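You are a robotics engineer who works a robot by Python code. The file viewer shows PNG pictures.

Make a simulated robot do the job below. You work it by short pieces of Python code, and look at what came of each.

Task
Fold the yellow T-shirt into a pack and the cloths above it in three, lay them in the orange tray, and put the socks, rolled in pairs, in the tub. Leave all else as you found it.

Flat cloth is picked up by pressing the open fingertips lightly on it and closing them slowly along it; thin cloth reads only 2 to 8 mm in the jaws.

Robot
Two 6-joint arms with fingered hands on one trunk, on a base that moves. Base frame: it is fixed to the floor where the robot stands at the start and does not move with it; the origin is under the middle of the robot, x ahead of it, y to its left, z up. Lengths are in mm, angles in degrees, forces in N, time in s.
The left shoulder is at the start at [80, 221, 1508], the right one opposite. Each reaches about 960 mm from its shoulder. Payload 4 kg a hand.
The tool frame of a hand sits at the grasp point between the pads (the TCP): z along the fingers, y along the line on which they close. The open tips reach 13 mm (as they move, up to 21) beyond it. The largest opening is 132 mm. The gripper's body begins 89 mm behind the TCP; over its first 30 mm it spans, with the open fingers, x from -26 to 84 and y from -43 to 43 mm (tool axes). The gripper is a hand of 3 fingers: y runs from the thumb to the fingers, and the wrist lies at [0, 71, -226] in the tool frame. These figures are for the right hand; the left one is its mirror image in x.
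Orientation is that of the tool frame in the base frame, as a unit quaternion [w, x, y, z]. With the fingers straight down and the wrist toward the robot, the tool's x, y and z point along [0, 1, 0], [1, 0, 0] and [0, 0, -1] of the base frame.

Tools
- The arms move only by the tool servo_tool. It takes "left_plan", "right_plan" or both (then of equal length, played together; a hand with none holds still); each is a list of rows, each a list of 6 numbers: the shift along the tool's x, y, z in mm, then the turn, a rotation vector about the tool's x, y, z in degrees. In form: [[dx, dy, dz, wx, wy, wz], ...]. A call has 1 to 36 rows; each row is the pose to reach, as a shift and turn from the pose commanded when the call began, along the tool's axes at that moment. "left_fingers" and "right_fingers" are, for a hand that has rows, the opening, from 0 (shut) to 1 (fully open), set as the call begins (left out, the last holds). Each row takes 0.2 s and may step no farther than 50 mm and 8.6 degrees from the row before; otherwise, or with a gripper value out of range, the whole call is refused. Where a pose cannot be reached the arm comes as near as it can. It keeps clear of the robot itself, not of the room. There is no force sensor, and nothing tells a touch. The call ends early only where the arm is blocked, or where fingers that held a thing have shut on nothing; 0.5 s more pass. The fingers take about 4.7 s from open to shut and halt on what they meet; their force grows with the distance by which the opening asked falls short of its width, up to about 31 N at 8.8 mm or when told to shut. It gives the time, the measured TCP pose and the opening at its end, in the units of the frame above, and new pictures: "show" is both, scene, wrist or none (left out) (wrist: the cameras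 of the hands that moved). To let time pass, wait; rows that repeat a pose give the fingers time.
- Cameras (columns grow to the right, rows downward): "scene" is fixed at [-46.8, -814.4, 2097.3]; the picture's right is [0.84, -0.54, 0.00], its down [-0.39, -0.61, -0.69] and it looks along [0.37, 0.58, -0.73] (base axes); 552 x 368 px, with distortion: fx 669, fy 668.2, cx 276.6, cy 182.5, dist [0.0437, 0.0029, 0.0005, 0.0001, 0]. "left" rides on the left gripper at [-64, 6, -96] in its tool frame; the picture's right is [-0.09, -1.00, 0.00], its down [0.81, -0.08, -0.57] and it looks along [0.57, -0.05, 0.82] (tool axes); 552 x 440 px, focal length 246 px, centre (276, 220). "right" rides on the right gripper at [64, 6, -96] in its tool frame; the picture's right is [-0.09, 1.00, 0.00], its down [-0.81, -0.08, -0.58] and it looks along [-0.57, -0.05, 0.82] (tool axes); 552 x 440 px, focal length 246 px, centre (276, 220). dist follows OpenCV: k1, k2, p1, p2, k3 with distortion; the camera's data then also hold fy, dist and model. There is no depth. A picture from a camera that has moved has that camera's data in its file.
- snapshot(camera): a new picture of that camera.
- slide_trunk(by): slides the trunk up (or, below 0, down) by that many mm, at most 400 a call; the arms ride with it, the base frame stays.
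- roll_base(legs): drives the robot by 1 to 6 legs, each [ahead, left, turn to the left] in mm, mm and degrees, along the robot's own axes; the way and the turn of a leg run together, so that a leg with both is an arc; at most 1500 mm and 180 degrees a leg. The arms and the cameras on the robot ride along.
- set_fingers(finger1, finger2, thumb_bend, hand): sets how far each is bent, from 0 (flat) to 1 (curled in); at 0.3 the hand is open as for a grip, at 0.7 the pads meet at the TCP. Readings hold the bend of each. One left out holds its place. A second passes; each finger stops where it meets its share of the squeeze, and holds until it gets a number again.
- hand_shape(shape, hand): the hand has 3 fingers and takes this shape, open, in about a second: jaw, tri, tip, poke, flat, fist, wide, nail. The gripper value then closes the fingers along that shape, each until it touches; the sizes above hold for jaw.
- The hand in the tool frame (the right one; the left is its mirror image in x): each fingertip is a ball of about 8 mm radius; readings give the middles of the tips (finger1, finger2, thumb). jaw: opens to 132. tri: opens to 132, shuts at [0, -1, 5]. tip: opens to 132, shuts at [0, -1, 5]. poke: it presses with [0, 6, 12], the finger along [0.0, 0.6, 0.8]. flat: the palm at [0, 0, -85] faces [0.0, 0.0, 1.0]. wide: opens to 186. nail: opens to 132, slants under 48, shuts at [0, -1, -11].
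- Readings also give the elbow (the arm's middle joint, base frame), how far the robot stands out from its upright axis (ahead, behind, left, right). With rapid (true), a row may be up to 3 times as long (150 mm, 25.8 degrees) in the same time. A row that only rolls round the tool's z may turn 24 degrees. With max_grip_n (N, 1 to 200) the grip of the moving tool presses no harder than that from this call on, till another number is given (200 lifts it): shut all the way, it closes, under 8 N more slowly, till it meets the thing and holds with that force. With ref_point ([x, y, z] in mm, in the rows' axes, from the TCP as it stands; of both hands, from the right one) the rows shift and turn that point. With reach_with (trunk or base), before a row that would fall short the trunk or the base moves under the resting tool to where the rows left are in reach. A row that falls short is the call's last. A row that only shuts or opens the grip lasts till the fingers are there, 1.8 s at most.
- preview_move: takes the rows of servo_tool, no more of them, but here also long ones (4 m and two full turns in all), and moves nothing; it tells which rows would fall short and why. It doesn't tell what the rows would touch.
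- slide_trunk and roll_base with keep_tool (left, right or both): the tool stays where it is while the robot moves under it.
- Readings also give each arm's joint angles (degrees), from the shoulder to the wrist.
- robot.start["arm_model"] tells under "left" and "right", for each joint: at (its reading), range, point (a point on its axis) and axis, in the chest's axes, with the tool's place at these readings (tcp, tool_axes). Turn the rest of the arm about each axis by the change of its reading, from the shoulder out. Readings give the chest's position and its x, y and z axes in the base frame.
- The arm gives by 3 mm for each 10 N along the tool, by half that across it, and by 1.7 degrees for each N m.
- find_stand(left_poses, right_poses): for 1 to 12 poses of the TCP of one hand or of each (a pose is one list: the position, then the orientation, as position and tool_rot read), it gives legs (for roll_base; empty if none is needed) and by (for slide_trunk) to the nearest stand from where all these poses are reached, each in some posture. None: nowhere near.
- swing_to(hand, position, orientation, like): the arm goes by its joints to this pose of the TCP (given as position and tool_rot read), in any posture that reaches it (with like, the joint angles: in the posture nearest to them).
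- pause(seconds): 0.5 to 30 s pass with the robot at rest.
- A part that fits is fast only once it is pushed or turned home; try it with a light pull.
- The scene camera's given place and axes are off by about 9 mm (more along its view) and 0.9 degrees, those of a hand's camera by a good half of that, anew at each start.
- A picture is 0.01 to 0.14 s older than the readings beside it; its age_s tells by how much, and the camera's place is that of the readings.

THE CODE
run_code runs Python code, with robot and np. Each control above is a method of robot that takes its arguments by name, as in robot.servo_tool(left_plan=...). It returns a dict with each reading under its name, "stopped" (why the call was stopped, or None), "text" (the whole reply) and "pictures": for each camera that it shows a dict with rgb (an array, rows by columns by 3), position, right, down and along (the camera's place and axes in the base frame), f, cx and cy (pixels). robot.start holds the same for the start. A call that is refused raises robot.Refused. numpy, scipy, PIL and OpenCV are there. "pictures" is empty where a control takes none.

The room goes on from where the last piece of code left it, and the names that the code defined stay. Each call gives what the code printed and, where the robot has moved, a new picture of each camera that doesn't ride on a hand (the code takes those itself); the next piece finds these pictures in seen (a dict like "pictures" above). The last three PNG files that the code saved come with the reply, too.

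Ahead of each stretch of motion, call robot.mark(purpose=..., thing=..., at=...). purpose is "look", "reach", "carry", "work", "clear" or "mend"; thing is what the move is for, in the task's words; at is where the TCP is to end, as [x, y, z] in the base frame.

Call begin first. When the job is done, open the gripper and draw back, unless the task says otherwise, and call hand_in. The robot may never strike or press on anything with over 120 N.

Request:
begin()

```text
The code runs in /workdir/runs/start0.
time: 0.0
left_position: [574.1, 401.2, 977.2]
left_tool_rot: [0.104, 0.685, 0.685, 0.224]
left_finger_gap: 131.8
left_shape: jaw
left_bend: [0.3, 0.3, 0.3]
left_fingertips: [[-12.2, 73.2, 5.1], [12.2, 73.9, 4.5], [-0.1, -74.6, 3.7]]
left_joint angles: [17.2, 15.0, 0.0, 90.2, -13.5, -114.7, -18.5]
left_elbow: [208.0, 260.0, 1155.0]
right_position: [476.3, -220.2, 801.7]
right_tool_rot: [-0.002, 0.707, 0.707, -0.001]
right_finger_gap: 131.8
right_shape: jaw
right_bend: [0.3, 0.3, 0.3]
right_fingertips: [[12.2, 74.5, 5.5], [-12.0, 73.8, 4.6], [-0.9, -74.7, 3.8]]
right_joint angles: [0.0, 17.3, 0.0, 56.4, 0.1, -113.7, 0.0]
right_elbow: [228.0, -221.0, 1161.0]
trunk travel left (down, up): [-760.0, 80.0]
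robot x, y, heading: [-0.0, -2.5, 0.1]
stands out: [650.0, 290.0, 420.0, 290.0]
chest position: [3.9, 0.5, 1507.7]
chest axes: [[1.0, 0.0, -0.0026], [0.0, 1.0, -0.0004], [0.0026, 0.0004, 1.0]]
at 0 s; pictures: scene
```

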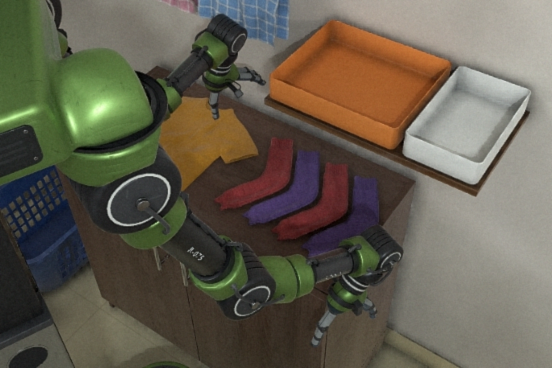

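```python
import numpy as np, cv2, json
from PIL import Image
print(robot.start.keys())
for k,v in robot.start.items():
    if k not in ('pictures','text'): print(k, v)
def save(p,name,s=2):
    im=Image.fromarray(p['rgb'].astype('uint8'))
    im=im.resize((im.width*s,im.height*s),Image.LANCZOS); im.save(name)
P={}
for c in ['scene','left','right']:
    r=robot.snapshot(camera=c)
    p=r['pictures'][c]; P[c]=p
    print(c,{k:v for k,v in p.items() if k!='rgb'})
    save(p,c+'0.png',2 if c!='scene' else 3)
```

```text
dict_keys(['stopped', 'text', 'time', 'left_position', 'left_tool_rot', 'left_finger_gap', 'left_shape', 'left_bend', 'left_fingertips', 'left_joint angles', 'left_elbow', 'right_position', 'right_tool_rot', 'right_finger_gap', 'right_shape', 'right_bend', 'right_fingertips', 'right_joint angles', 'right_elbow', 'trunk travel left (down, up)', 'robot x, y, heading', 'stands out', 'chest position', 'chest axes', 'pictures', 'arm_model'])
stopped None
time 0.0
left_position [574.1, 401.2, 977.2]
left_tool_rot [0.104, 0.685, 0.685, 0.224]
left_finger_gap 131.8
left_shape jaw
left_bend [0.3, 0.3, 0.3]
left_fingertips [[-12.2, 73.2, 5.1], [12.2, 73.9, 4.5], [-0.1, -74.6, 3.7]]
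left_joint angles [17.2, 15.0, 0.0, 90.2, -13.5, -114.7, -18.5]
left_elbow [208.0, 260.0, 1155.0]
right_position [476.3, -220.2, 801.7]
right_tool_rot [-0.002, 0.707, 0.707, -0.001]
right_finger_gap 131.8
right_shape jaw
right_bend [0.3, 0.3, 0.3]
right_fingertips [[12.2, 74.5, 5.5], [-12.0, 73.8, 4.6], [-0.9, -74.7, 3.8]]
right_joint angles [0.0, 17.3, 0.0, 56.4, 0.1, -113.7, 0.0]
right_elbow [228.0, -221.0, 1161.0]
trunk travel left (down, up) [-760.0, 80.0]
robot x, y, heading [-0.0, -2.5, 0.1]
stands out [650.0, 290.0, 420.0, 290.0]
chest position [3.9, 0.5, 1507.7]
chest axes [[1.0, 0.0, -0.0026], [0.0, 1.0, -0.0004], [0.0026, 0.0004, 1.0]]
arm_model {'left': {'at': [17.2, 15.02, 0.0, 90.21, -13.47, -114.74, -18.47], 'range': [[-107.0, 107.0], [-66.0, 124.0], [0.0, 0.0], [2.0, 147.0], [-164.0, 164.0], [-115.0, 115.0], [-172.0, 172.0]], 'point': [[75.9, 220.3, 104.0], [76.1, 220.3, 0.4], [104.3, 229.0, -108.2], [204.9, 260.0, -351.6], [315.3, 294.2, -359.2], [529.5, 360.5, -297.5], [513.8, 371.1, -364.9]], 'axis': [[-0.0026, -0.0004, 1.0], [0.2957, -0.9553, 0.0004], [0.0, 0.0, 0.0], [0.2957, -0.9553, 0.0004], [-0.9211, -0.2852, -0.2651], [0.3466, -0.9108, -0.2242], [0.2242, -0.1517, 0.9627]], 'slides': [False, False, False, False, False, False, False], 'tcp': [569.1, 400.5, -527.2], 'tool_axes': [[-0.0402, 0.9855, 0.1646], [0.89, -0.0396, 0.4542], [0.4541, 0.1648, -0.8756]]}, 'right': {'at': [0.0, 17.27, 0.0, 56.42, 0.08, -113.72, -0.03], 'range': [[-107.0, 107.0], [-66.0, 124.0], [0.0, 0.0], [2.0, 147.0], [-164.0, 164.0], [-115.0, 115.0], [-172.0, 172.0]], 'point': [[75.9, -221.4, 103.9], [76.1, -221.4, 0.3], [109.8, -221.3, -107.1], [224.6, -221.2, -346.2], [319.1, -221.2, -413.1], [542.5, -221.2, -477.9], [497.6, -221.1, -531.6]], 'axis': [[0.0026, 0.0004, -1.0],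 [0.0, -1.0, -0.0004], [0.0, 0.0, 0.0], [0.0, -1.0, -0.0004], [0.9605, 0.0001, -0.2784], [-0.0004, -1.0, -0.0016], [-0.6413, 0.0015, -0.7673]], 'slides': [False, False, False, False, False, False, False], 'tcp': [472.2, -220.8, -703.6], 'tool_axes': [[0.0, 1.0, 0.002], [1.0, 0.0, 0.002], [0.002, 0.002, -1.0]]}}
scene {'position': array([ -46.8, -814.4, 2097.3]), 'right': array([ 0.8442, -0.5361,  0.    ]), 'down': array([-0.39  , -0.6142, -0.686 ]), 'along': array([ 0.3678,  0.5791, -0.7276]), 'f': 669.0, 'cx': 276.6, 'cy': 182.5, 'fy': 668.2, 'dist': array([0.0437, 0.0029, 0.0005, 0.0001, 0.    ]), 'model': 'radial', 'age_s': 0.086}
left {'position': array([ 538.2,  322.5, 1054. ]), 'right': array([-0.885 , -0.0522, -0.4626]), 'down': array([-0.3581,  0.7113,  0.6048]), 'along': array([ 0.2975,  0.7009, -0.6482]), 'f': 245.7, 'cx': 276.0, 'cy': 220.0, 'age_s': 0.021}
right {'position': array([ 483.1, -156.3,  898.2]), 'right': array([ 0.9957, -0.0928, -0.0036]), 'down': array([-0.0739, -0.8153,  0.5743]), 'along': array([-0.0562, -0.5716, -0.8186]), 'f': 245.7, 'cx': 276.0, 'cy': 220.0, 'age_s': 0.054}
at 0 s; pictures: scene0.png, left0.png, right0.png
```

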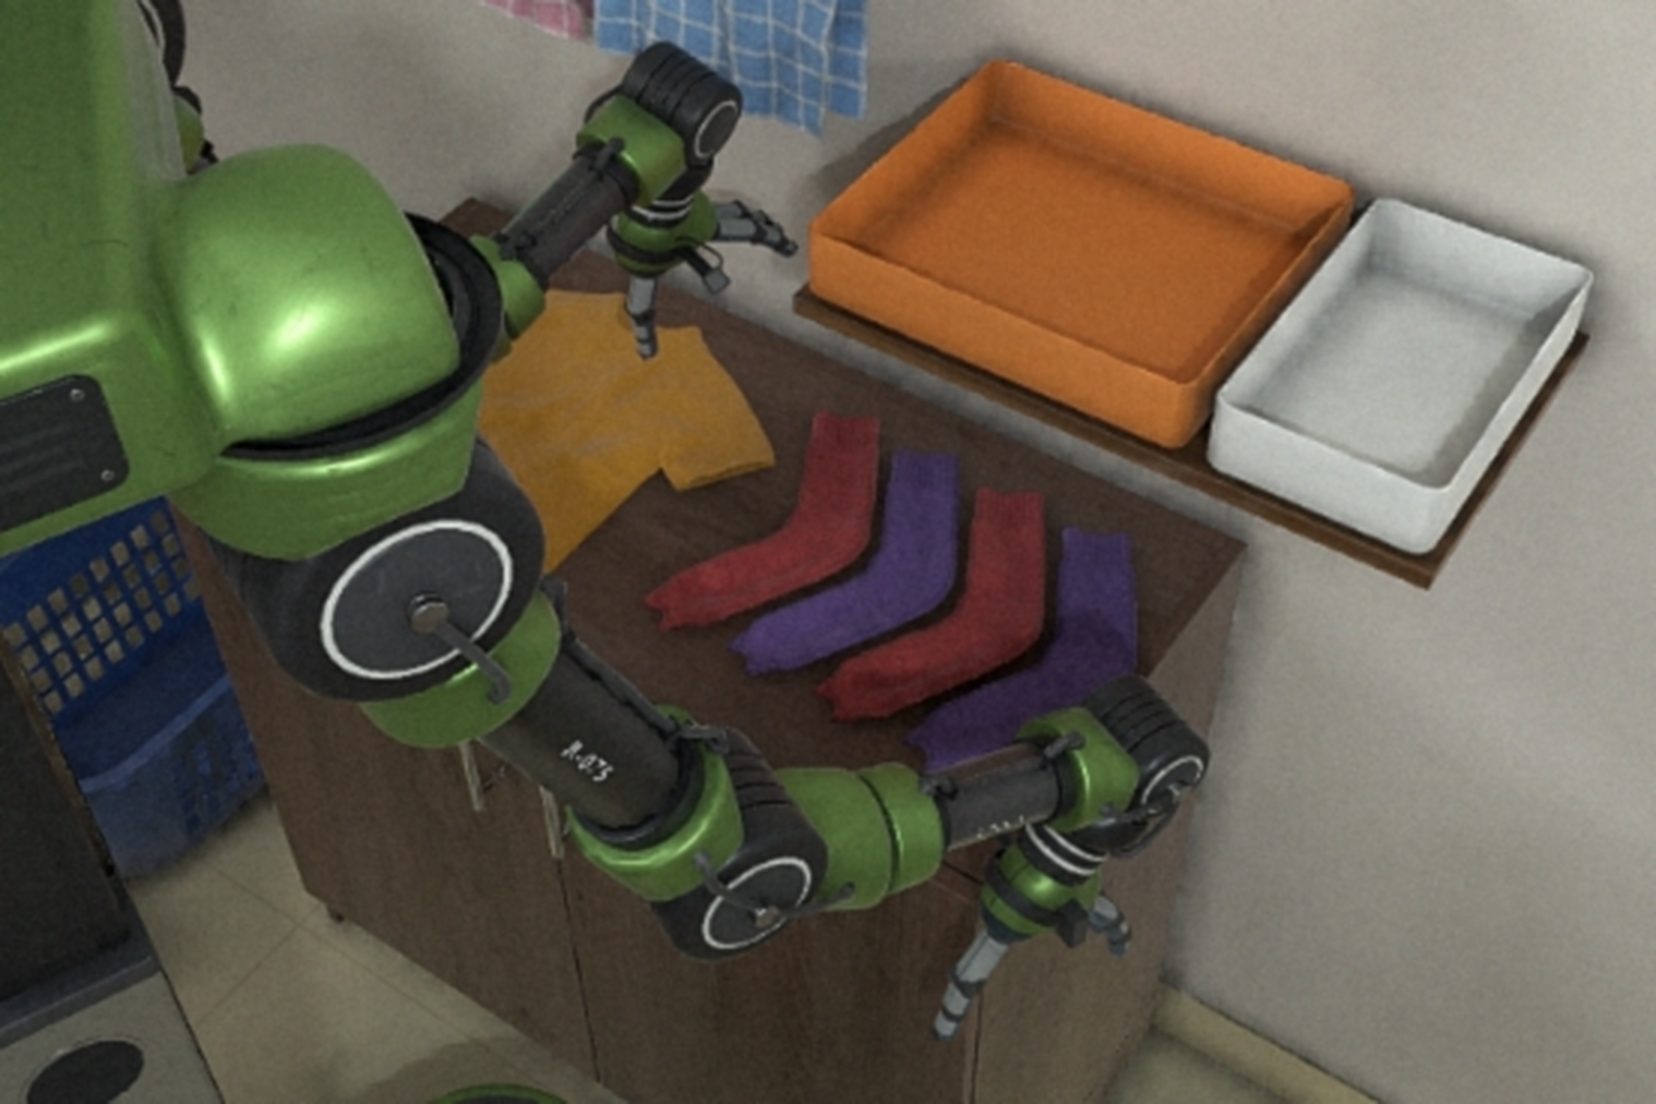

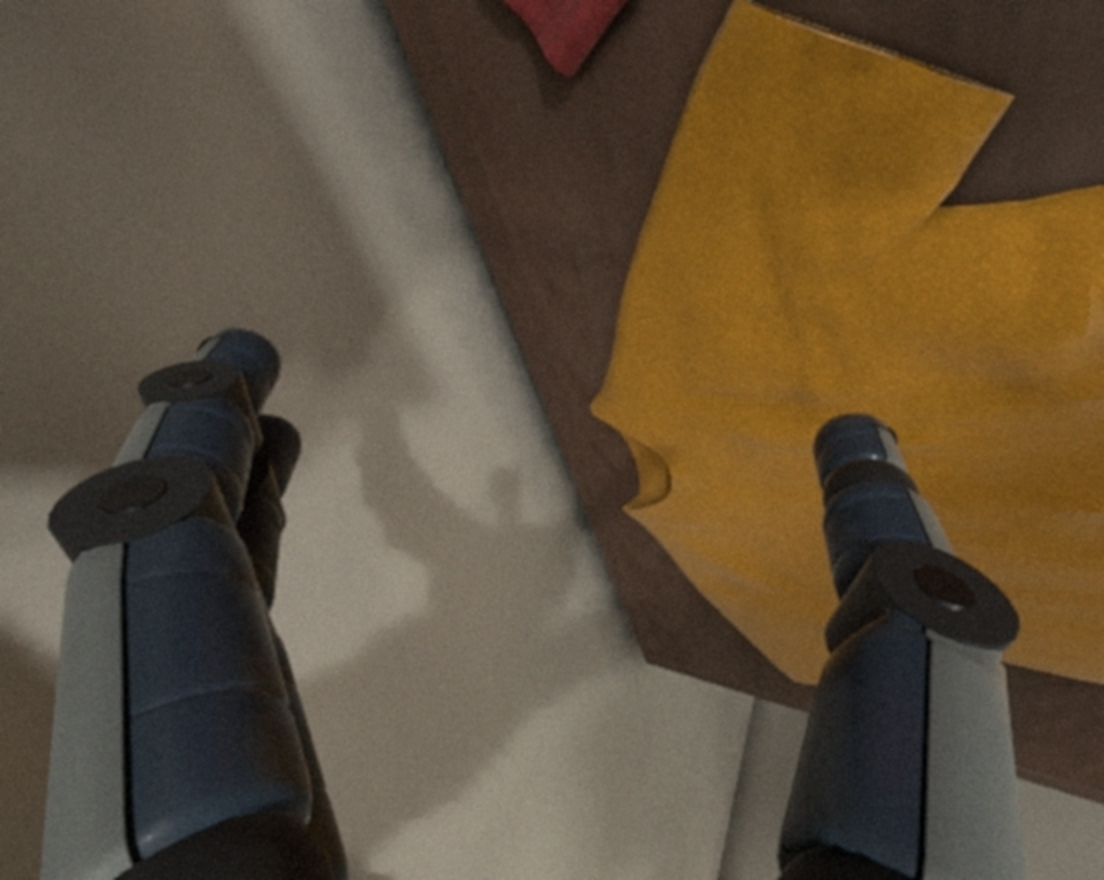

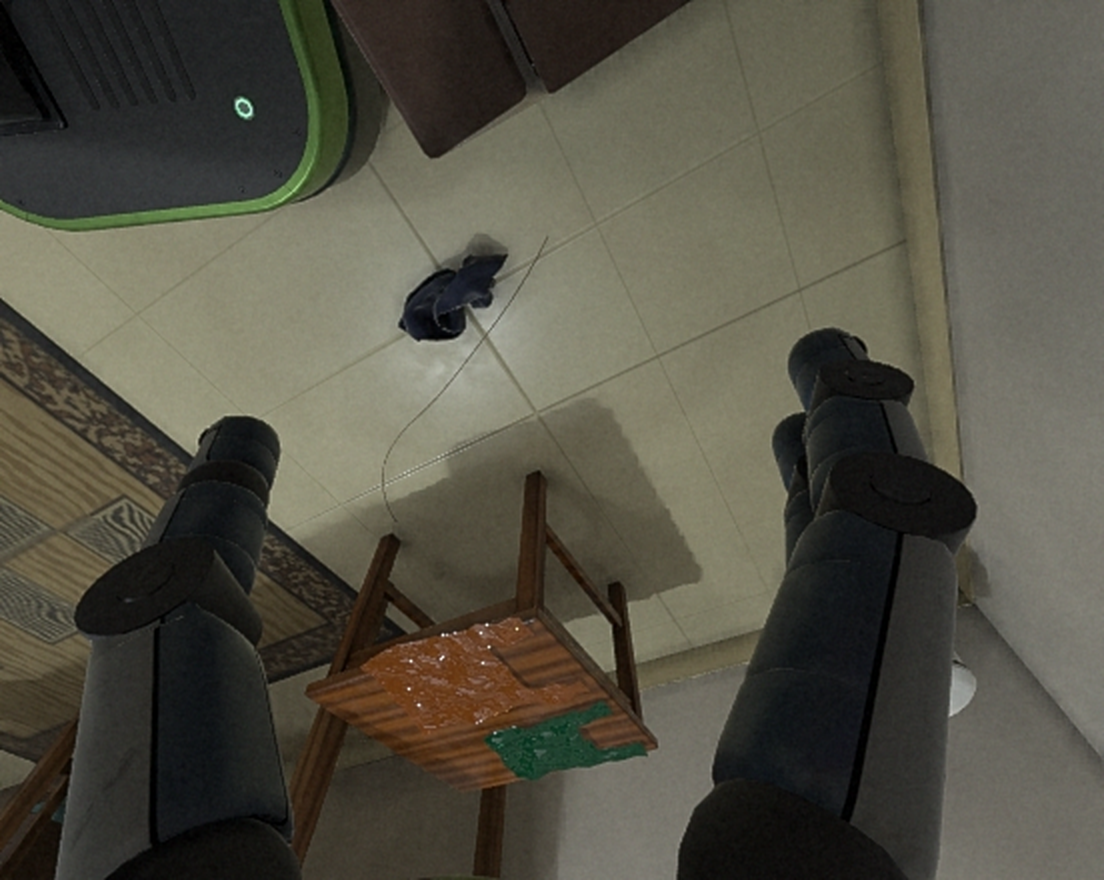

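```python
from scipy.spatial.transform import Rotation as Rot
def ray(p,u,v):
    fx=p['f']; fy=p.get('fy',fx)
    if 'dist' in p:
        K=np.array([[fx,0,p['cx']],[0,fy,p['cy']],[0,0,1.]])
        x,y=cv2.undistortPoints(np.array([[[u,v]]],float),K,np.array(p['dist'],float))[0,0]
    else: x,y=(u-p['cx'])/fx,(v-p['cy'])/fy
    d=x*np.array(p['right'])+y*np.array(p['down'])+np.array(p['along'])
    return np.array(p['position'],float),d/np.linalg.norm(d)
def proj(p,X):
    d=np.array(X,float)-p['position']; x=d@p['right']; y=d@p['down']; z=d@p['along']
    x=x/z;y=y/z
    if 'dist' in p:
        k1,k2,p1,p2,k3=p['dist']; r2=x*x+y*y; s=1+k1*r2+k2*r2*r2
        x,y=x*s+2*p1*x*y+p2*(r2+2*x*x), y*s+p1*(r2+2*y*y)+2*p2*x*y
    return np.array([p['f']*x+p['cx'],p.get('fy',p['f'])*y+p['cy']]).T
def onz(p,u,v,z):
    o,d=ray(p,u,v); return o+d*(z-o[2])/d[2]
def tri(*obs):
    A=np.zeros((3,3));b=np.zeros(3);R=[]
    for p,u,v in obs:
        o,d=ray(p,u,v);M=np.eye(3)-np.outer(d,d);A+=M;b+=M@o;R.append((o,M))
    X=np.linalg.solve(A,b)
    return X,[round(float(np.linalg.norm(M@(X-o))),1) for o,M in R]
np.set_printoptions(precision=1,suppress=True)
def S(u,v,s=3): return (u+.5)/s-.5,(v+.5)/s-.5
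pairs={'sleeve_top':((774,462),(738,-2)),'sleeve_low':((677,489),(1014,96)),'armpit':((661,467),(941,206)),'collarR':((699,327),(591,408)),'collarL':((625,293),(624,509)),'cuff':((817,413),(568,77)),'corner':((470,198),(646,662))}
for k,(a,b) in pairs.items():
    print(k,*tri((P['scene'],*S(*a)),(P['left'],*S(*b,2))))
```

```text
sleeve_top [600.4 325.1 818.6] [13.4, 13.4]
sleeve_low [507.1 336.9 833.1] [12.8, 12.8]
armpit [508.8 367.2 836.2] [12.3, 12.3]
collarR [584.8 418.2 932.7] [11.7, 11.7]
collarL [565.5 503.  911.6] [1.1, 1.1]
cuff [670.1 359.7 811.9] [13.9, 13.9]
corner [528.4 777.5 852.5] [7.8, 7.8]
at 0 s; pictures: none, as the robot has not moved
```

```python
def Rq(q): return Rot.from_quat([q[1],q[2],q[3],q[0]])
def tips(r,h):
    R=Rq(r[h+'_tool_rot']); return np.array(r[h+'_position'])+R.apply(np.array(r[h+'_fingertips']))
st=robot.start
def crop(p,box,s,name,pts=[]):
    im=cv2.resize(p['rgb'][box[1]:box[3],box[0]:box[2]],None,fx=s,fy=s,interpolation=cv2.INTER_CUBIC).copy()
    for q in pts:
        cv2.circle(im,(int((q[0]-box[0]+.5)*s),int((q[1]-box[1]+.5)*s)),3,(255,0,0),-1)
    Image.fromarray(im).save(name); return im
pl=[proj(P['scene'],t) for h in('left','right') for t in tips(st,h)]
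print(pl)
# average several still pictures against the grain
def avg(c,n=6):
    ps=[robot.snapshot(camera=c)['pictures'][c] for i in range(n)]
    p=dict(ps[-1]); p['rgb']=np.mean([q['rgb'] for q in ps],0).round().astype('uint8'); return p
P['scene']=avg('scene')
crop(P['scene'],(150,0,310,150),7,'a.png',pl)
crop(P['scene'],(280,220,420,368),7,'b.png',pl)
```

```text
[array([252.6,  84.2]), array([247.7,  78. ]), array([206.2, 116.9]), array([355.9, 309.3]), array([362.2, 317.1]), array([304.5, 344.7])]
at 0 s; pictures: a.png, b.png
```

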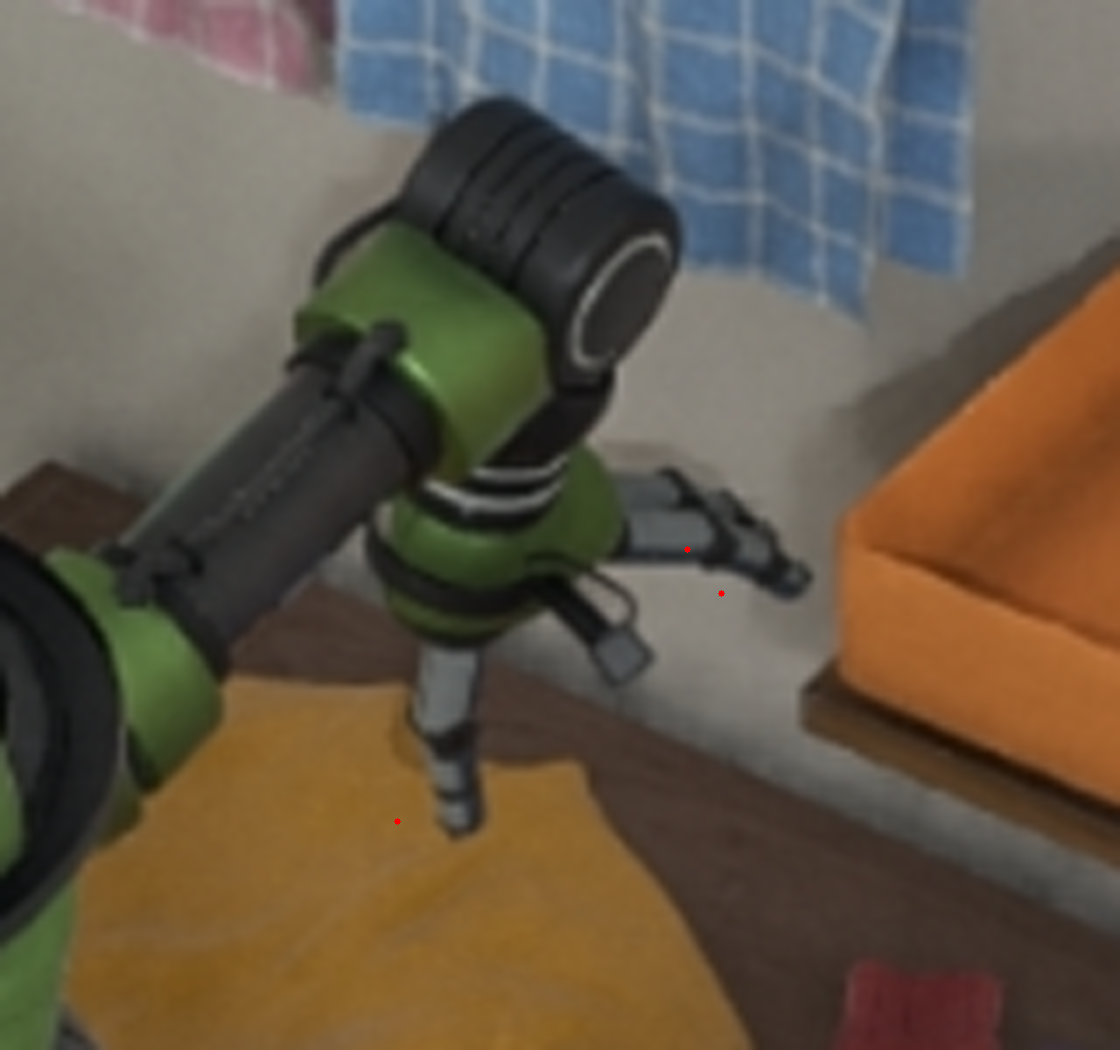

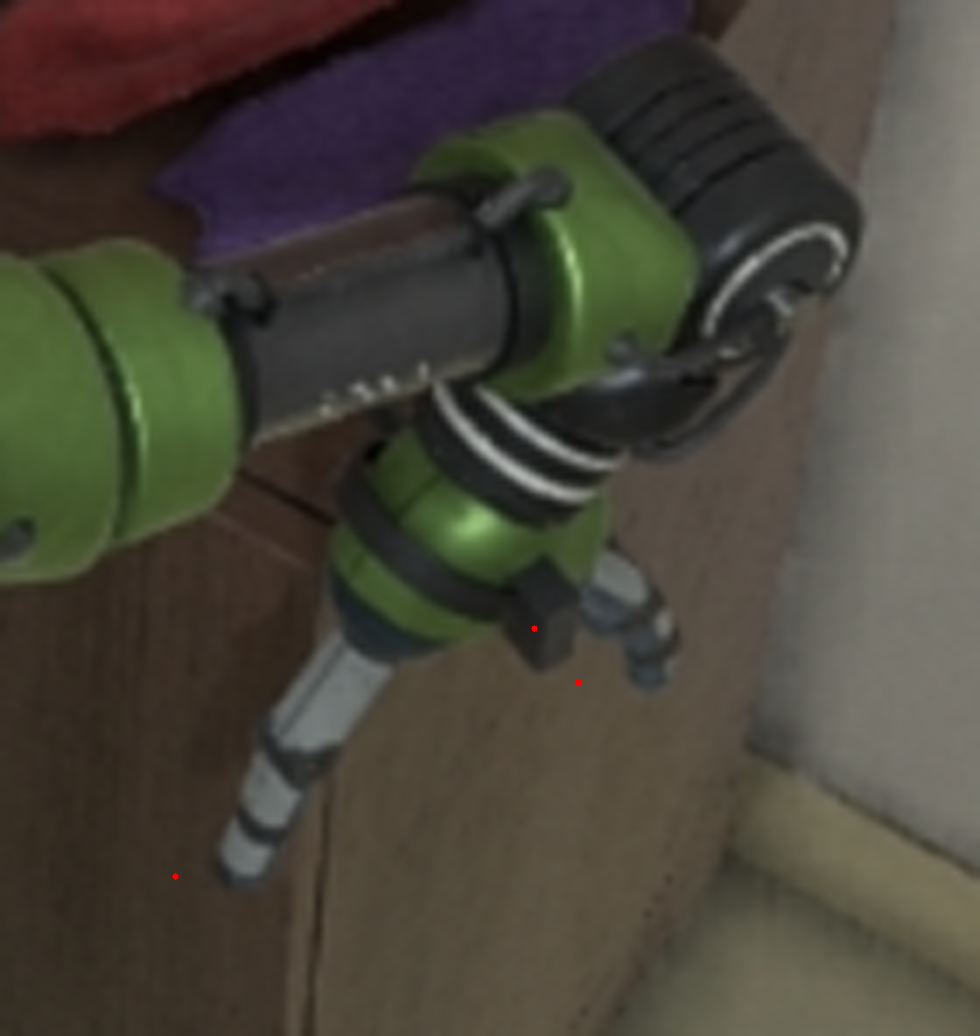

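```python
from scipy.optimize import least_squares
SC0={k:v for k,v in P['scene'].items()}
cal=[(tips(st,'left')[0],(262.4,82.2)),(tips(st,'left')[2],(215.2,115.9)),(tips(st,'right')[2],(314.2,343.2)),(tips(st,'right')[1],(372.4,314.9))]
def adj(p,x):
    q=dict(p); R=Rot.from_rotvec(np.radians(x[:3]))
    for k in('right','down','along'): q[k]=R.apply(np.array(p[k]))
    q['position']=np.array(p['position'])+x[3:6]; return q
def fitscene():
    def res(x):
        q=adj(SC0,x); return np.concatenate([np.concatenate([(proj(q,X)-uv)/0.6 for X,uv in cal]),x[:3]/0.6,x[3:]/6])
    s=least_squares(res,np.zeros(6)); print(s.x.round(2).tolist(),s.fun[:-6]*.6); return s.x
xs=fitscene()
def sc(p):
    q=adj(SC0,xs); q['rgb']=p['rgb']; return q
SC=sc(P['scene'])
for k,(a,b) in pairs.items():
    print(k,*tri((SC,*S(*a)),(P['left'],*S(*b,2))))
P['left']=avg('left')
def ortho(p,z,x0,x1,y0,y1,s=1.0,name=None,grid=50):
    # picture up = +x, picture left = +y
    xs_=np.arange(x1,x0,-1/s); ys_=np.arange(y1,y0,-1/s)
    Y,X=np.meshgrid(ys_,xs_); W=np.stack([X.ravel(),Y.ravel(),np.full(X.size,z)],1)
    uv=proj(p,W); front=((W-p['position'])@p['along'])>0
    uv[~front]=-10
    im=cv2.remap(p['rgb'],uv[:,0].reshape(X.shape).astype('f4'),uv[:,1].reshape(X.shape).astype('f4'),cv2.INTER_CUBIC)
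    if grid:
        ov=im.copy()
        for x in range(int(np.ceil(x0/grid))*grid,int(x1),grid):
            r=int((x1-x)*s); cv2.line(ov,(0,r),(im.shape[1],r),(255,255,255),1)
        for y in range(int(np.ceil(y0/grid))*grid,int(y1),grid):
            c=int((y1-y)*s); cv2.line(ov,(c,0),(c,im.shape[0]),(255,255,255),1)
        im=cv2.addWeighted(im,.8,ov,.2,0)
        for x in range(int(np.ceil(x0/grid))*grid,int(x1),grid): cv2.putText(im,str(x),(2,int((x1-x)*s)),0,.4,(0,255,0),1)
        for y in range(int(np.ceil(y0/grid))*grid,int(y1),grid): cv2.putText(im,str(y),(int((y1-y)*s),12),0,.4,(0,255,0),1)
    if name: Image.fromarray(im).save(name)
    return im
ortho(SC,830,100,1100,-300,1000,1,'a.png'); ortho(P['left'],830,100,1100,-300,1000,1,'b.png')
```

```text
[0.24, 0.6, 0.42, -1.71, 0.57, -0.94] [-0.6  0.3  0.4 -0.5  0.3 -0.3 -0.2  0.4]
sleeve_top [587.5 329.3 820.7] [0.6, 0.6]
sleeve_low [495.5 345.5 822.5] [0.9, 0.9]
armpit [497.6 379.1 821.4] [0.9, 0.9]
collarR [615.5 517.8 834.1] [1.8, 1.8]
collarL [579.6 598.5 834.6] [0.4, 0.4]
cuff [650.1 358.  826.1] [2.0, 2.0]
corner [522.7 839.2 818.7] [1.7, 1.7]
at 0 s; pictures: a.png, b.png
```

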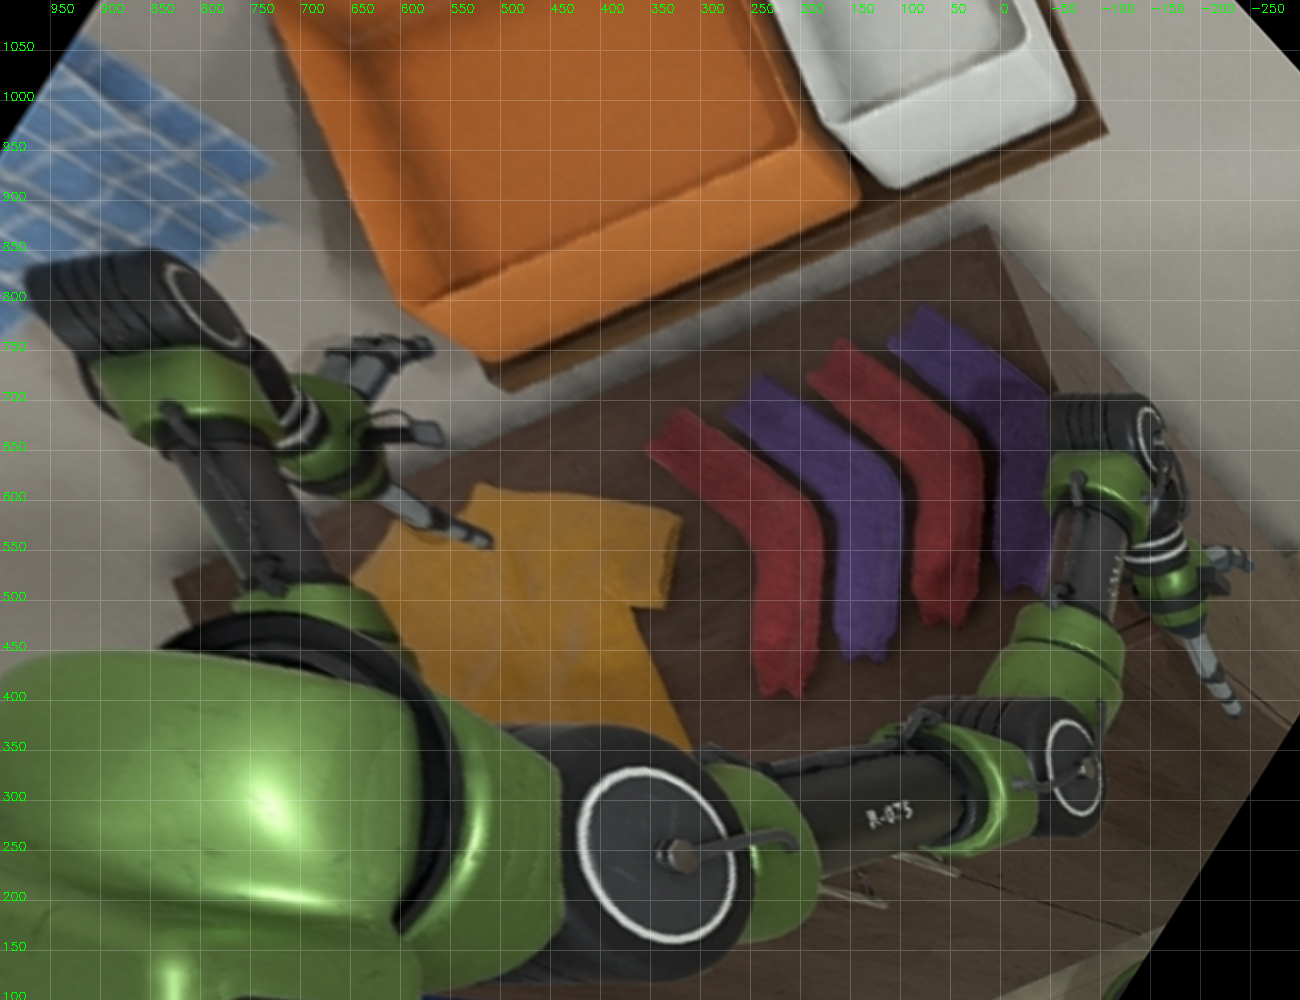

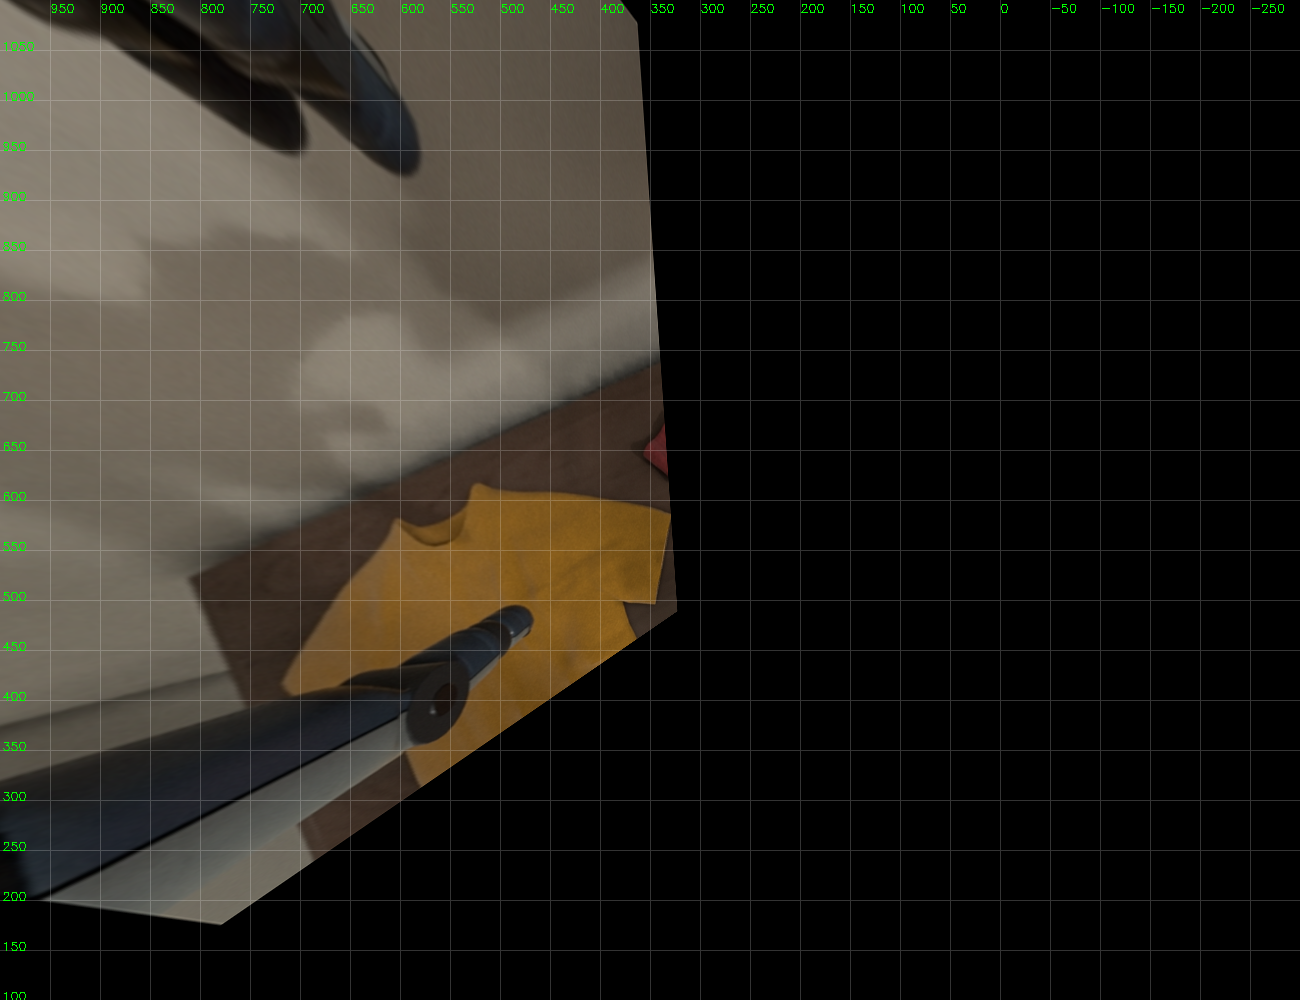

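```python
ZT=820
c1=onz(SC,*S(470,198),ZT); c2=onz(SC,*S(1245,545),ZT); print(c1,c2,np.linalg.norm(c1-c2))
d=c1-c2; TH=np.degrees(np.arctan2(-d[0],d[1])); print('TH',TH)
RT=Rot.from_euler('z',TH,degrees=True)
def W(a,b=None,z=None):
    v=np.array(a,float) if b is None else np.array([a,b,z],float); return RT.apply(v)
def T(X): return RT.inv().apply(np.array(X,float))
def pT(p):
    q=dict(p)
    for k in('right','down','along','position'): q[k]=T(p[k])
    return q
ST=pT(SC)
print(T(c1),T(c2))
def ona(p,u,v,a):
    o,d=ray(p,u,v); return o+d*(a-o[0])/d[0]
def onb(p,u,v,b):
    o,d=ray(p,u,v); return o+d*(b-o[1])/d[1]
print('floor wall',onz(ST,*S(1300,1097),0),onz(ST,*S(1160,1030),0))
for a in(820,830,840):
    x=ona(ST,*S(1589,337),a); print('shelf back right',x, 'front right',onz(ST,*S(1430,580),x[2]),'front left',onz(ST,*S(795,295),x[2]))
    x=ona(ST,*S(1000,58),a-10); print('tray rim',x,[onz(ST,*S(*q),x[2]) for q in[(1360,188),(1190,392),(805,228)]])
    x=ona(ST,*S(1385,195),a-10); print('tub rim',x,[onz(ST,*S(*q),x[2]) for q in[(1597,270),(1440,495),(1210,398)]])
    print('cloth low', [ona(ST,*S(*q),a-60) for q in[(865,117),(820,133),(597,48),(585,38),(480,2)]])
print('front foot',onz(ST,*S(305,890),40))
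print('right cam corner',onz(pT(P['right']),*S(432,157,2),ZT),onz(pT(P['right']),*S(330,0,2),ZT),onz(pT(P['right']),*S(690,0,2),ZT))
print('L',T(st['left_position']),'R',T(st['right_position']))
ortho(ST,ZT,250,900,-450,650,1.2,'a.png'); ortho(pT(P['left']),ZT,250,900,-450,650,1.2,'b.png')
crop(SC,(260,0,552,210),5,'c.png');
```

```text
[523.6 839.6 820. ] [880.5  19.9 820. ] 894.0648958146817
TH 23.523411307836433
[815.2 560.9 820. ] [ 815.2 -333.2  820. ]
floor wall [ 834.2 -516.4    0. ] [ 820.2 -346.5    0. ]
shelf back right [ 820.  -545.4 1155.3] front right [ 541.1 -546.  1155.3] front left [ 548.3  -52.4 1155.3]
tray rim [ 810.   -64.5 1217.4] [array([ 809.2, -365.3, 1217.4]), array([ 549.4, -365.4, 1217.4]), array([ 551.9,  -60.3, 1217.4])]
tub rim [ 810.  -383.8 1218.3] [array([ 810.2, -537.3, 1218.3]), array([ 549.3, -535.2, 1218.3]), array([ 550.4, -379.1, 1218.3])]
cloth low [array([ 760. ,   28. , 1156.7]), array([ 760. ,   72.6, 1124. ]), array([ 760. ,  308.7, 1120.3]), array([ 760. ,  321.4, 1125.7]), array([ 760. ,  443.1, 1119.5])]
shelf back right [ 830.  -543.9 1147.4] front right [ 548.8 -544.5 1147.4] front left [ 556.   -46.7 1147.4]
tray rim [ 820.   -58.8 1209.9] [array([ 819.2, -362.2, 1209.9]), array([ 557.2, -362.3, 1209.9]), array([ 559.7,  -54.7, 1209.9])]
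tub rim [ 820.  -380.9 1210.9] [array([ 820.2, -535.7, 1210.9]), array([ 557.1, -533.6, 1210.9]), array([ 558.2, -376.1, 1210.9])]
cloth low [array([ 770. ,   34.7, 1148.4]), array([ 770. ,   79.6, 1115.4]), array([ 770. ,  317.8, 1111.6]), array([ 770. ,  330.6, 1117.1]), array([ 770. ,  453.4, 1110.8])]
shelf back right [ 840.  -542.3 1139.5] front right [ 556.4 -543.  1139.5] front left [ 563.7  -41.  1139.5]
tray rim [ 830.   -53.2 1202.5] [array([ 829.2, -359.1, 1202.5]), array([ 564.9, -359.3, 1202.5]), array([ 567.5,  -49. , 1202.5])]
tub rim [ 830.  -378.  1203.4] [array([ 830.2, -534.1, 1203.4]), array([ 564.9, -532. , 1203.4]), array([ 566. , -373.2, 1203.4])]
cloth low [array([ 780. ,   41.4, 1140. ]), array([ 780. ,   86.7, 1106.8]), array([ 780.,  327., 1103.]), array([ 780. ,  339.9, 1108.6]), array([ 780. ,  463.8, 1102.2])]
front foot [386.5 592.5  40. ]
right cam corner [ 362.4 -334.   820. ] [ 361.6 -315.   820. ] [ 399.2 -335.7  820. ]
L [686.5 138.7 977.2] R [ 348.8 -392.   801.7]
at 0 s; pictures: a.png, b.png, c.png
```

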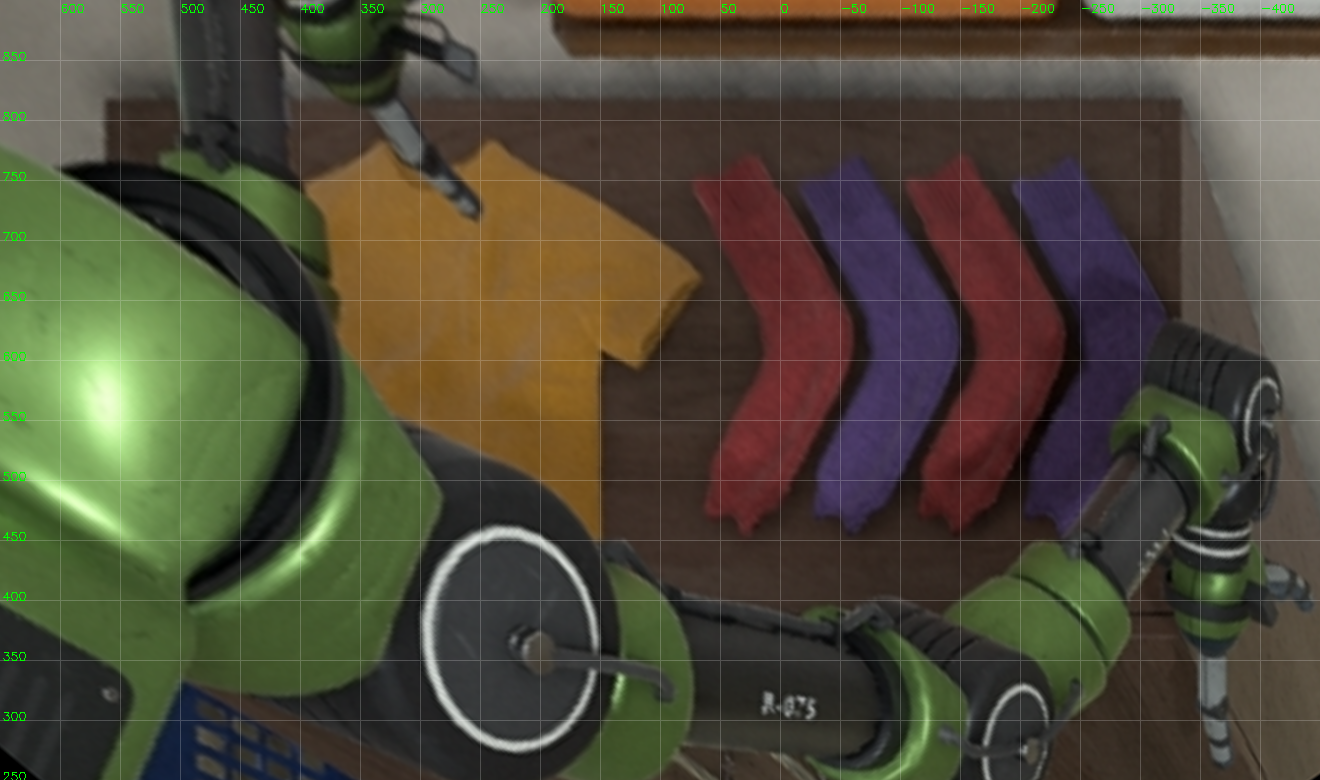

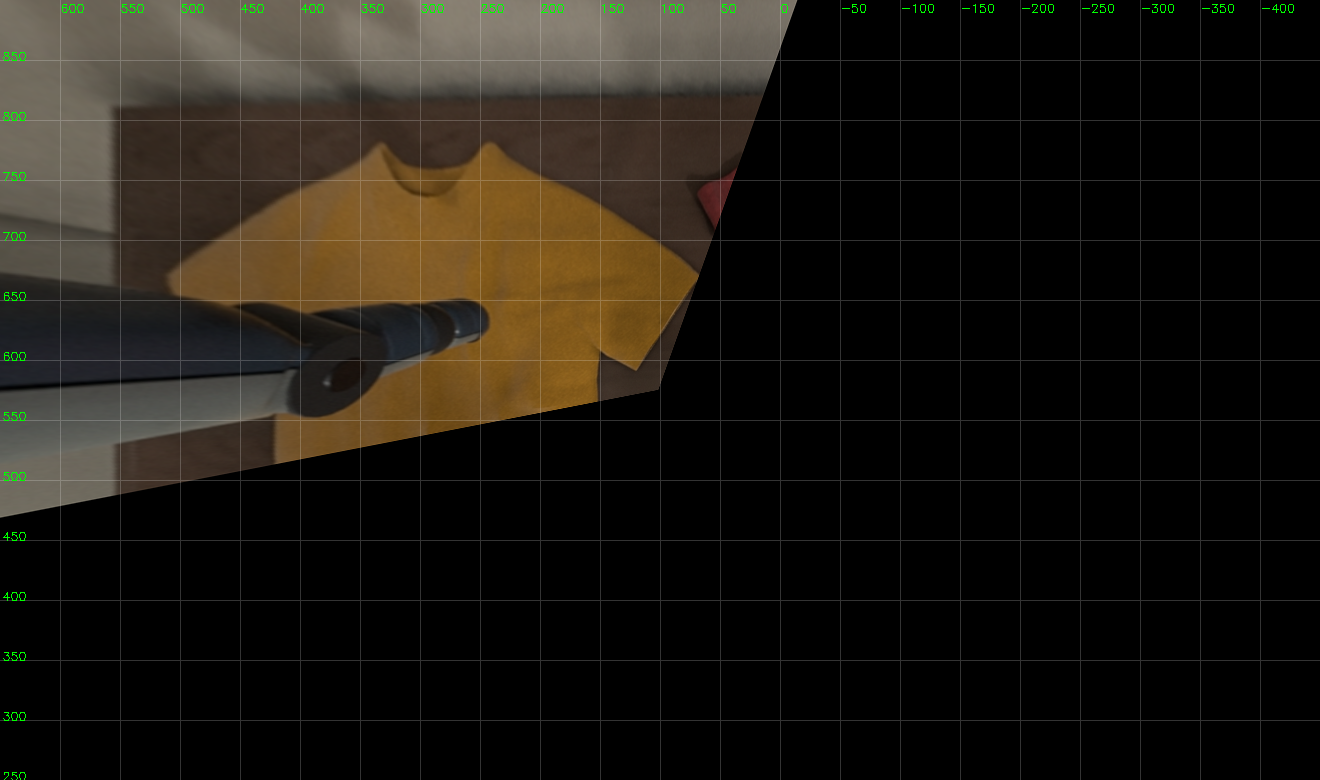

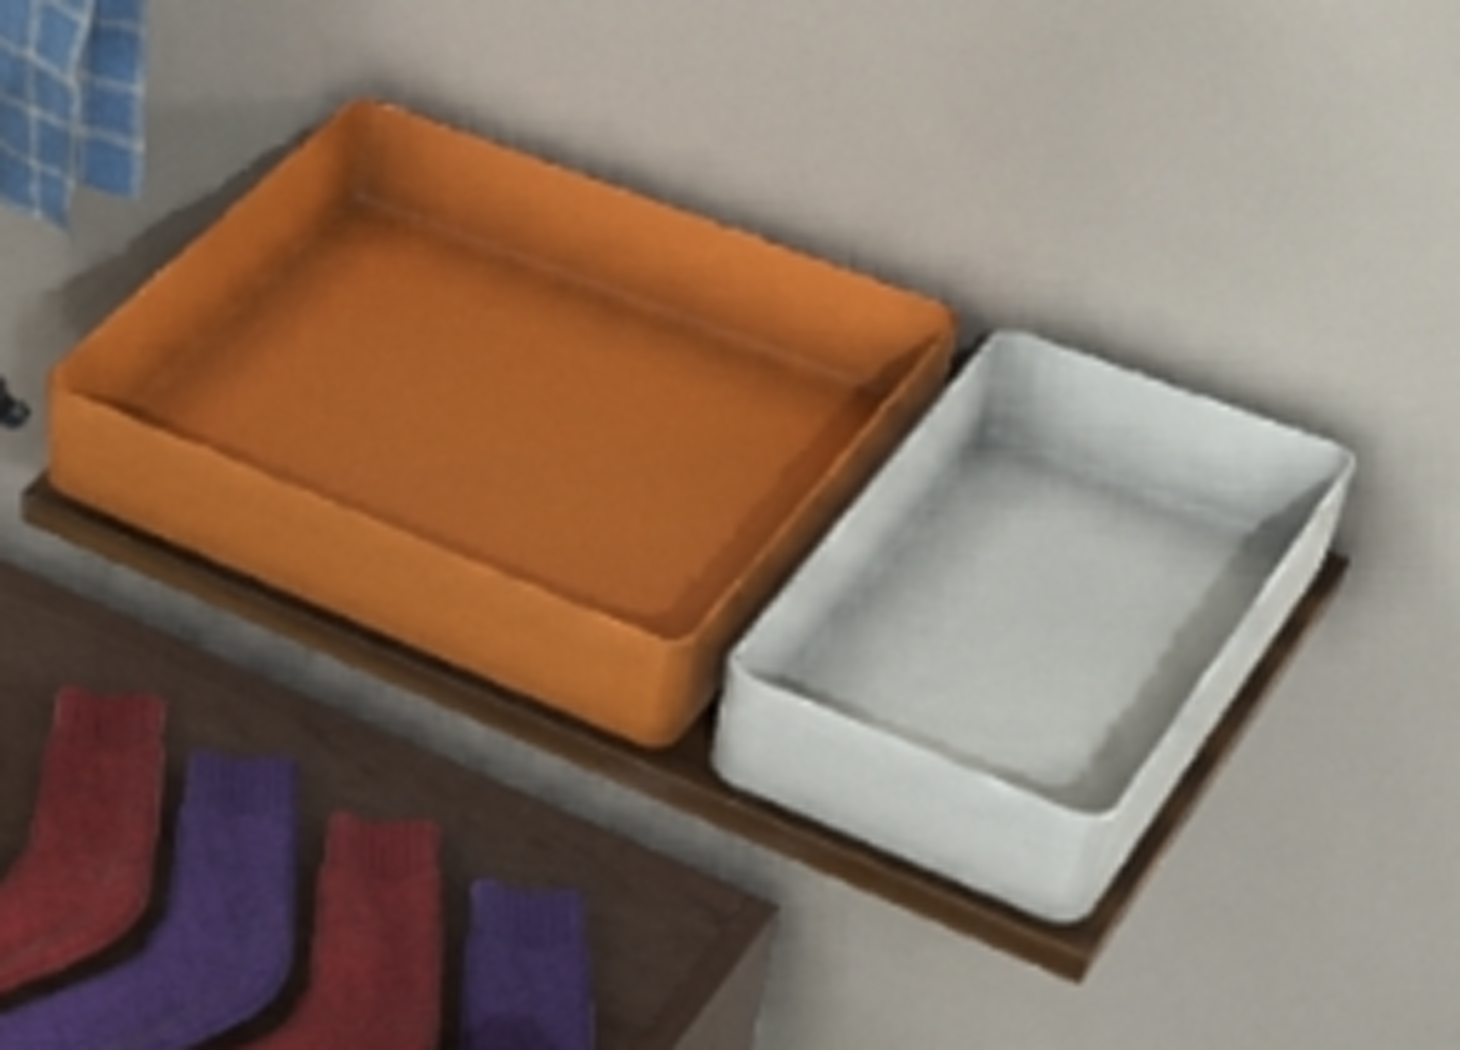

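```python
AM=robot.start['arm_model']
IDX=[0,1,3,4,5,6]
def rod(ax,th):
    K=np.array([[0,-ax[2],ax[1]],[ax[2],0,-ax[0]],[-ax[1],ax[0],0]]); return np.eye(3)+np.sin(th)*K+(1-np.cos(th))*K@K
MD={}
for h in('left','right'):
    m=AM[h]; ax=np.array(m['axis'])[IDX]; ax/=np.linalg.norm(ax,axis=1)[:,None]
    MD[h]=dict(at=np.array(m['at'])[IDX],ax=ax,pt=np.array(m['point'])[IDX],rng=np.array(m['range'])[IDX],tcp=np.array(m['tcp']),R=Rot.from_matrix(np.array(m['tool_axes']).T).as_matrix())
def fk(h,q,full=False):
    m=MD[h]; R=np.eye(3); t=np.zeros(3); pts=[];axs=[]
    for i in range(6):
        pts.append(R@m['pt'][i]+t); axs.append(R@m['ax'][i])
        Ri=rod(m['ax'][i],np.radians(q[i]-m['at'][i])); ti=m['pt'][i]-Ri@m['pt'][i]
        t=R@ti+t; R=R@Ri
    p=R@m['tcp']+t; Rt=R@m['R']
    return (p,Rt,np.array(pts),np.array(axs)) if full else (p,Rt)
def ik(h,p,R,q0,it=60):
    m=MD[h]; q=np.array(q0,float).copy()
    for k in range(it):
        pc,Rc,pts,axs=fk(h,q,True)
        e=np.concatenate([(p-pc)/200,Rot.from_matrix(R@Rc.T).as_rotvec()])
        if np.linalg.norm(e)<2e-4: break
        J=np.concatenate([np.cross(axs,pc-pts).T/200,axs.T])
        dq=J.T@np.linalg.solve(J@J.T+1e-4*np.eye(6),e); n=np.abs(dq).max()
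        if n>0.35: dq*=0.35/n
        q=np.clip(q+np.degrees(dq),m['rng'][:,0],m['rng'][:,1])
    pc,Rc=fk(h,q)
    return q,np.linalg.norm(p-pc),np.degrees(Rot.from_matrix(R@Rc.T).magnitude())
for h in('left','right'):
    print(fk(h,MD[h]['at'])[0]+st['chest position'],st[h+'_position'])
    print(fk(h,np.zeros(6),True))
RT_=pT(P['right'])
print('base outline (base frame) z=250..350')
for z in(200,300,400): print(z,[onz(P['right'],*S(*q,2),z)[:2] for q in[(325,0),(350,120),(320,185),(270,210),(60,230),(0,205)]])
print('basket',[onz(ST,*S(*q),0) for q in[(130,880),(265,790)]],[onz(ST,*S(*q),300) for q in[(0,620),(170,500),(90,770)]])
print('handles',[ona(ST,*S(*q),340) for q in[(478,805),(555,855)]])
print('floor thing',onz(RT_,*S(450,300,2),0), 'chair',onz(RT_,*S(535,475,2),0))
crop(SC,(0,140,220,368),5,'a.png');
```

```text
[573.  401.  980.5] [574.1, 401.2, 977.2]
(array([ 169.5,  220.7, -934.7]), array([[ 0. ,  0.8,  0.6],
       [ 1. , -0. ,  0. ],
       [ 0. ,  0.6, -0.8]]), array([[  75.9,  220.3,  104. ],
       [  76.1,  220.3,    0.4],
       [ 115. ,  220.4, -374.5],
       [  77.3,  220.5, -484. ],
       [  78. ,  220.6, -716.6],
       [  78.1,  220.6, -786.6]]), array([[-0., -0.,  1.],
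       [-0., -1., -0.],
       [-0., -1., -0.],
       [-0., -0.,  1.],
       [-0., -1., -0.],
       [-0., -0.,  1.]]))
[ 476.1 -220.3  804.1] [476.3, -220.2, 801.7]
(array([ 169.3, -221.1, -934.8]), array([[-0. ,  0.8,  0.6],
       [ 1. , -0. ,  0. ],
       [ 0. ,  0.6, -0.8]]), array([[  75.9, -221.4,  103.9],
       [  76.1, -221.4,    0.3],
       [ 115. , -221.2, -374.7],
       [  77.4, -221.2, -484.1],
       [  77.9, -221.1, -716.8],
       [  78.1, -221.1, -786.8]]), array([[ 0.,  0., -1.],
       [ 0., -1., -0.],
       [ 0., -1., -0.],
       [ 0.,  0., -1.],
       [ 0., -1., -0.],
       [ 0.,  0., -1.]]))
base outline (base frame) z=250..350
200 [array([246.7, -50.3]), array([ 238. , -157.2]), array([ 177.1, -221.3]), array([ 101.2, -243.6]), array([-189.7, -241.4]), array([-247.5, -205.3])]
300 [array([280.6, -65.5]), array([ 273.1, -157.1]), array([ 220.9, -212. ]), array([ 155.9, -231.1]), array([ -93.4, -229.2]), array([-142.8, -198.3])]
400 [array([314.4, -80.7]), array([ 308.2, -157. ]), array([ 264.8, -202.7]), array([ 210.6, -218.6]), array([   3., -217.]), array([ -38.2, -191.3])]
basket [array([291.6, 808.6,   0. ]), array([482.5, 770. ,   0. ])] [array([364.5, 997.5, 300. ]), array([616.2, 981.8, 300. ]), array([272.4, 737.1, 300. ])]
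handles [array([340. , 174.3, 589.1]), array([340. ,  83.3, 582.8])]
floor thing [  60.5 -515.1    0. ] chair [ -10.1 -953.5   -0. ]
at 0 s; pictures: a.png
```

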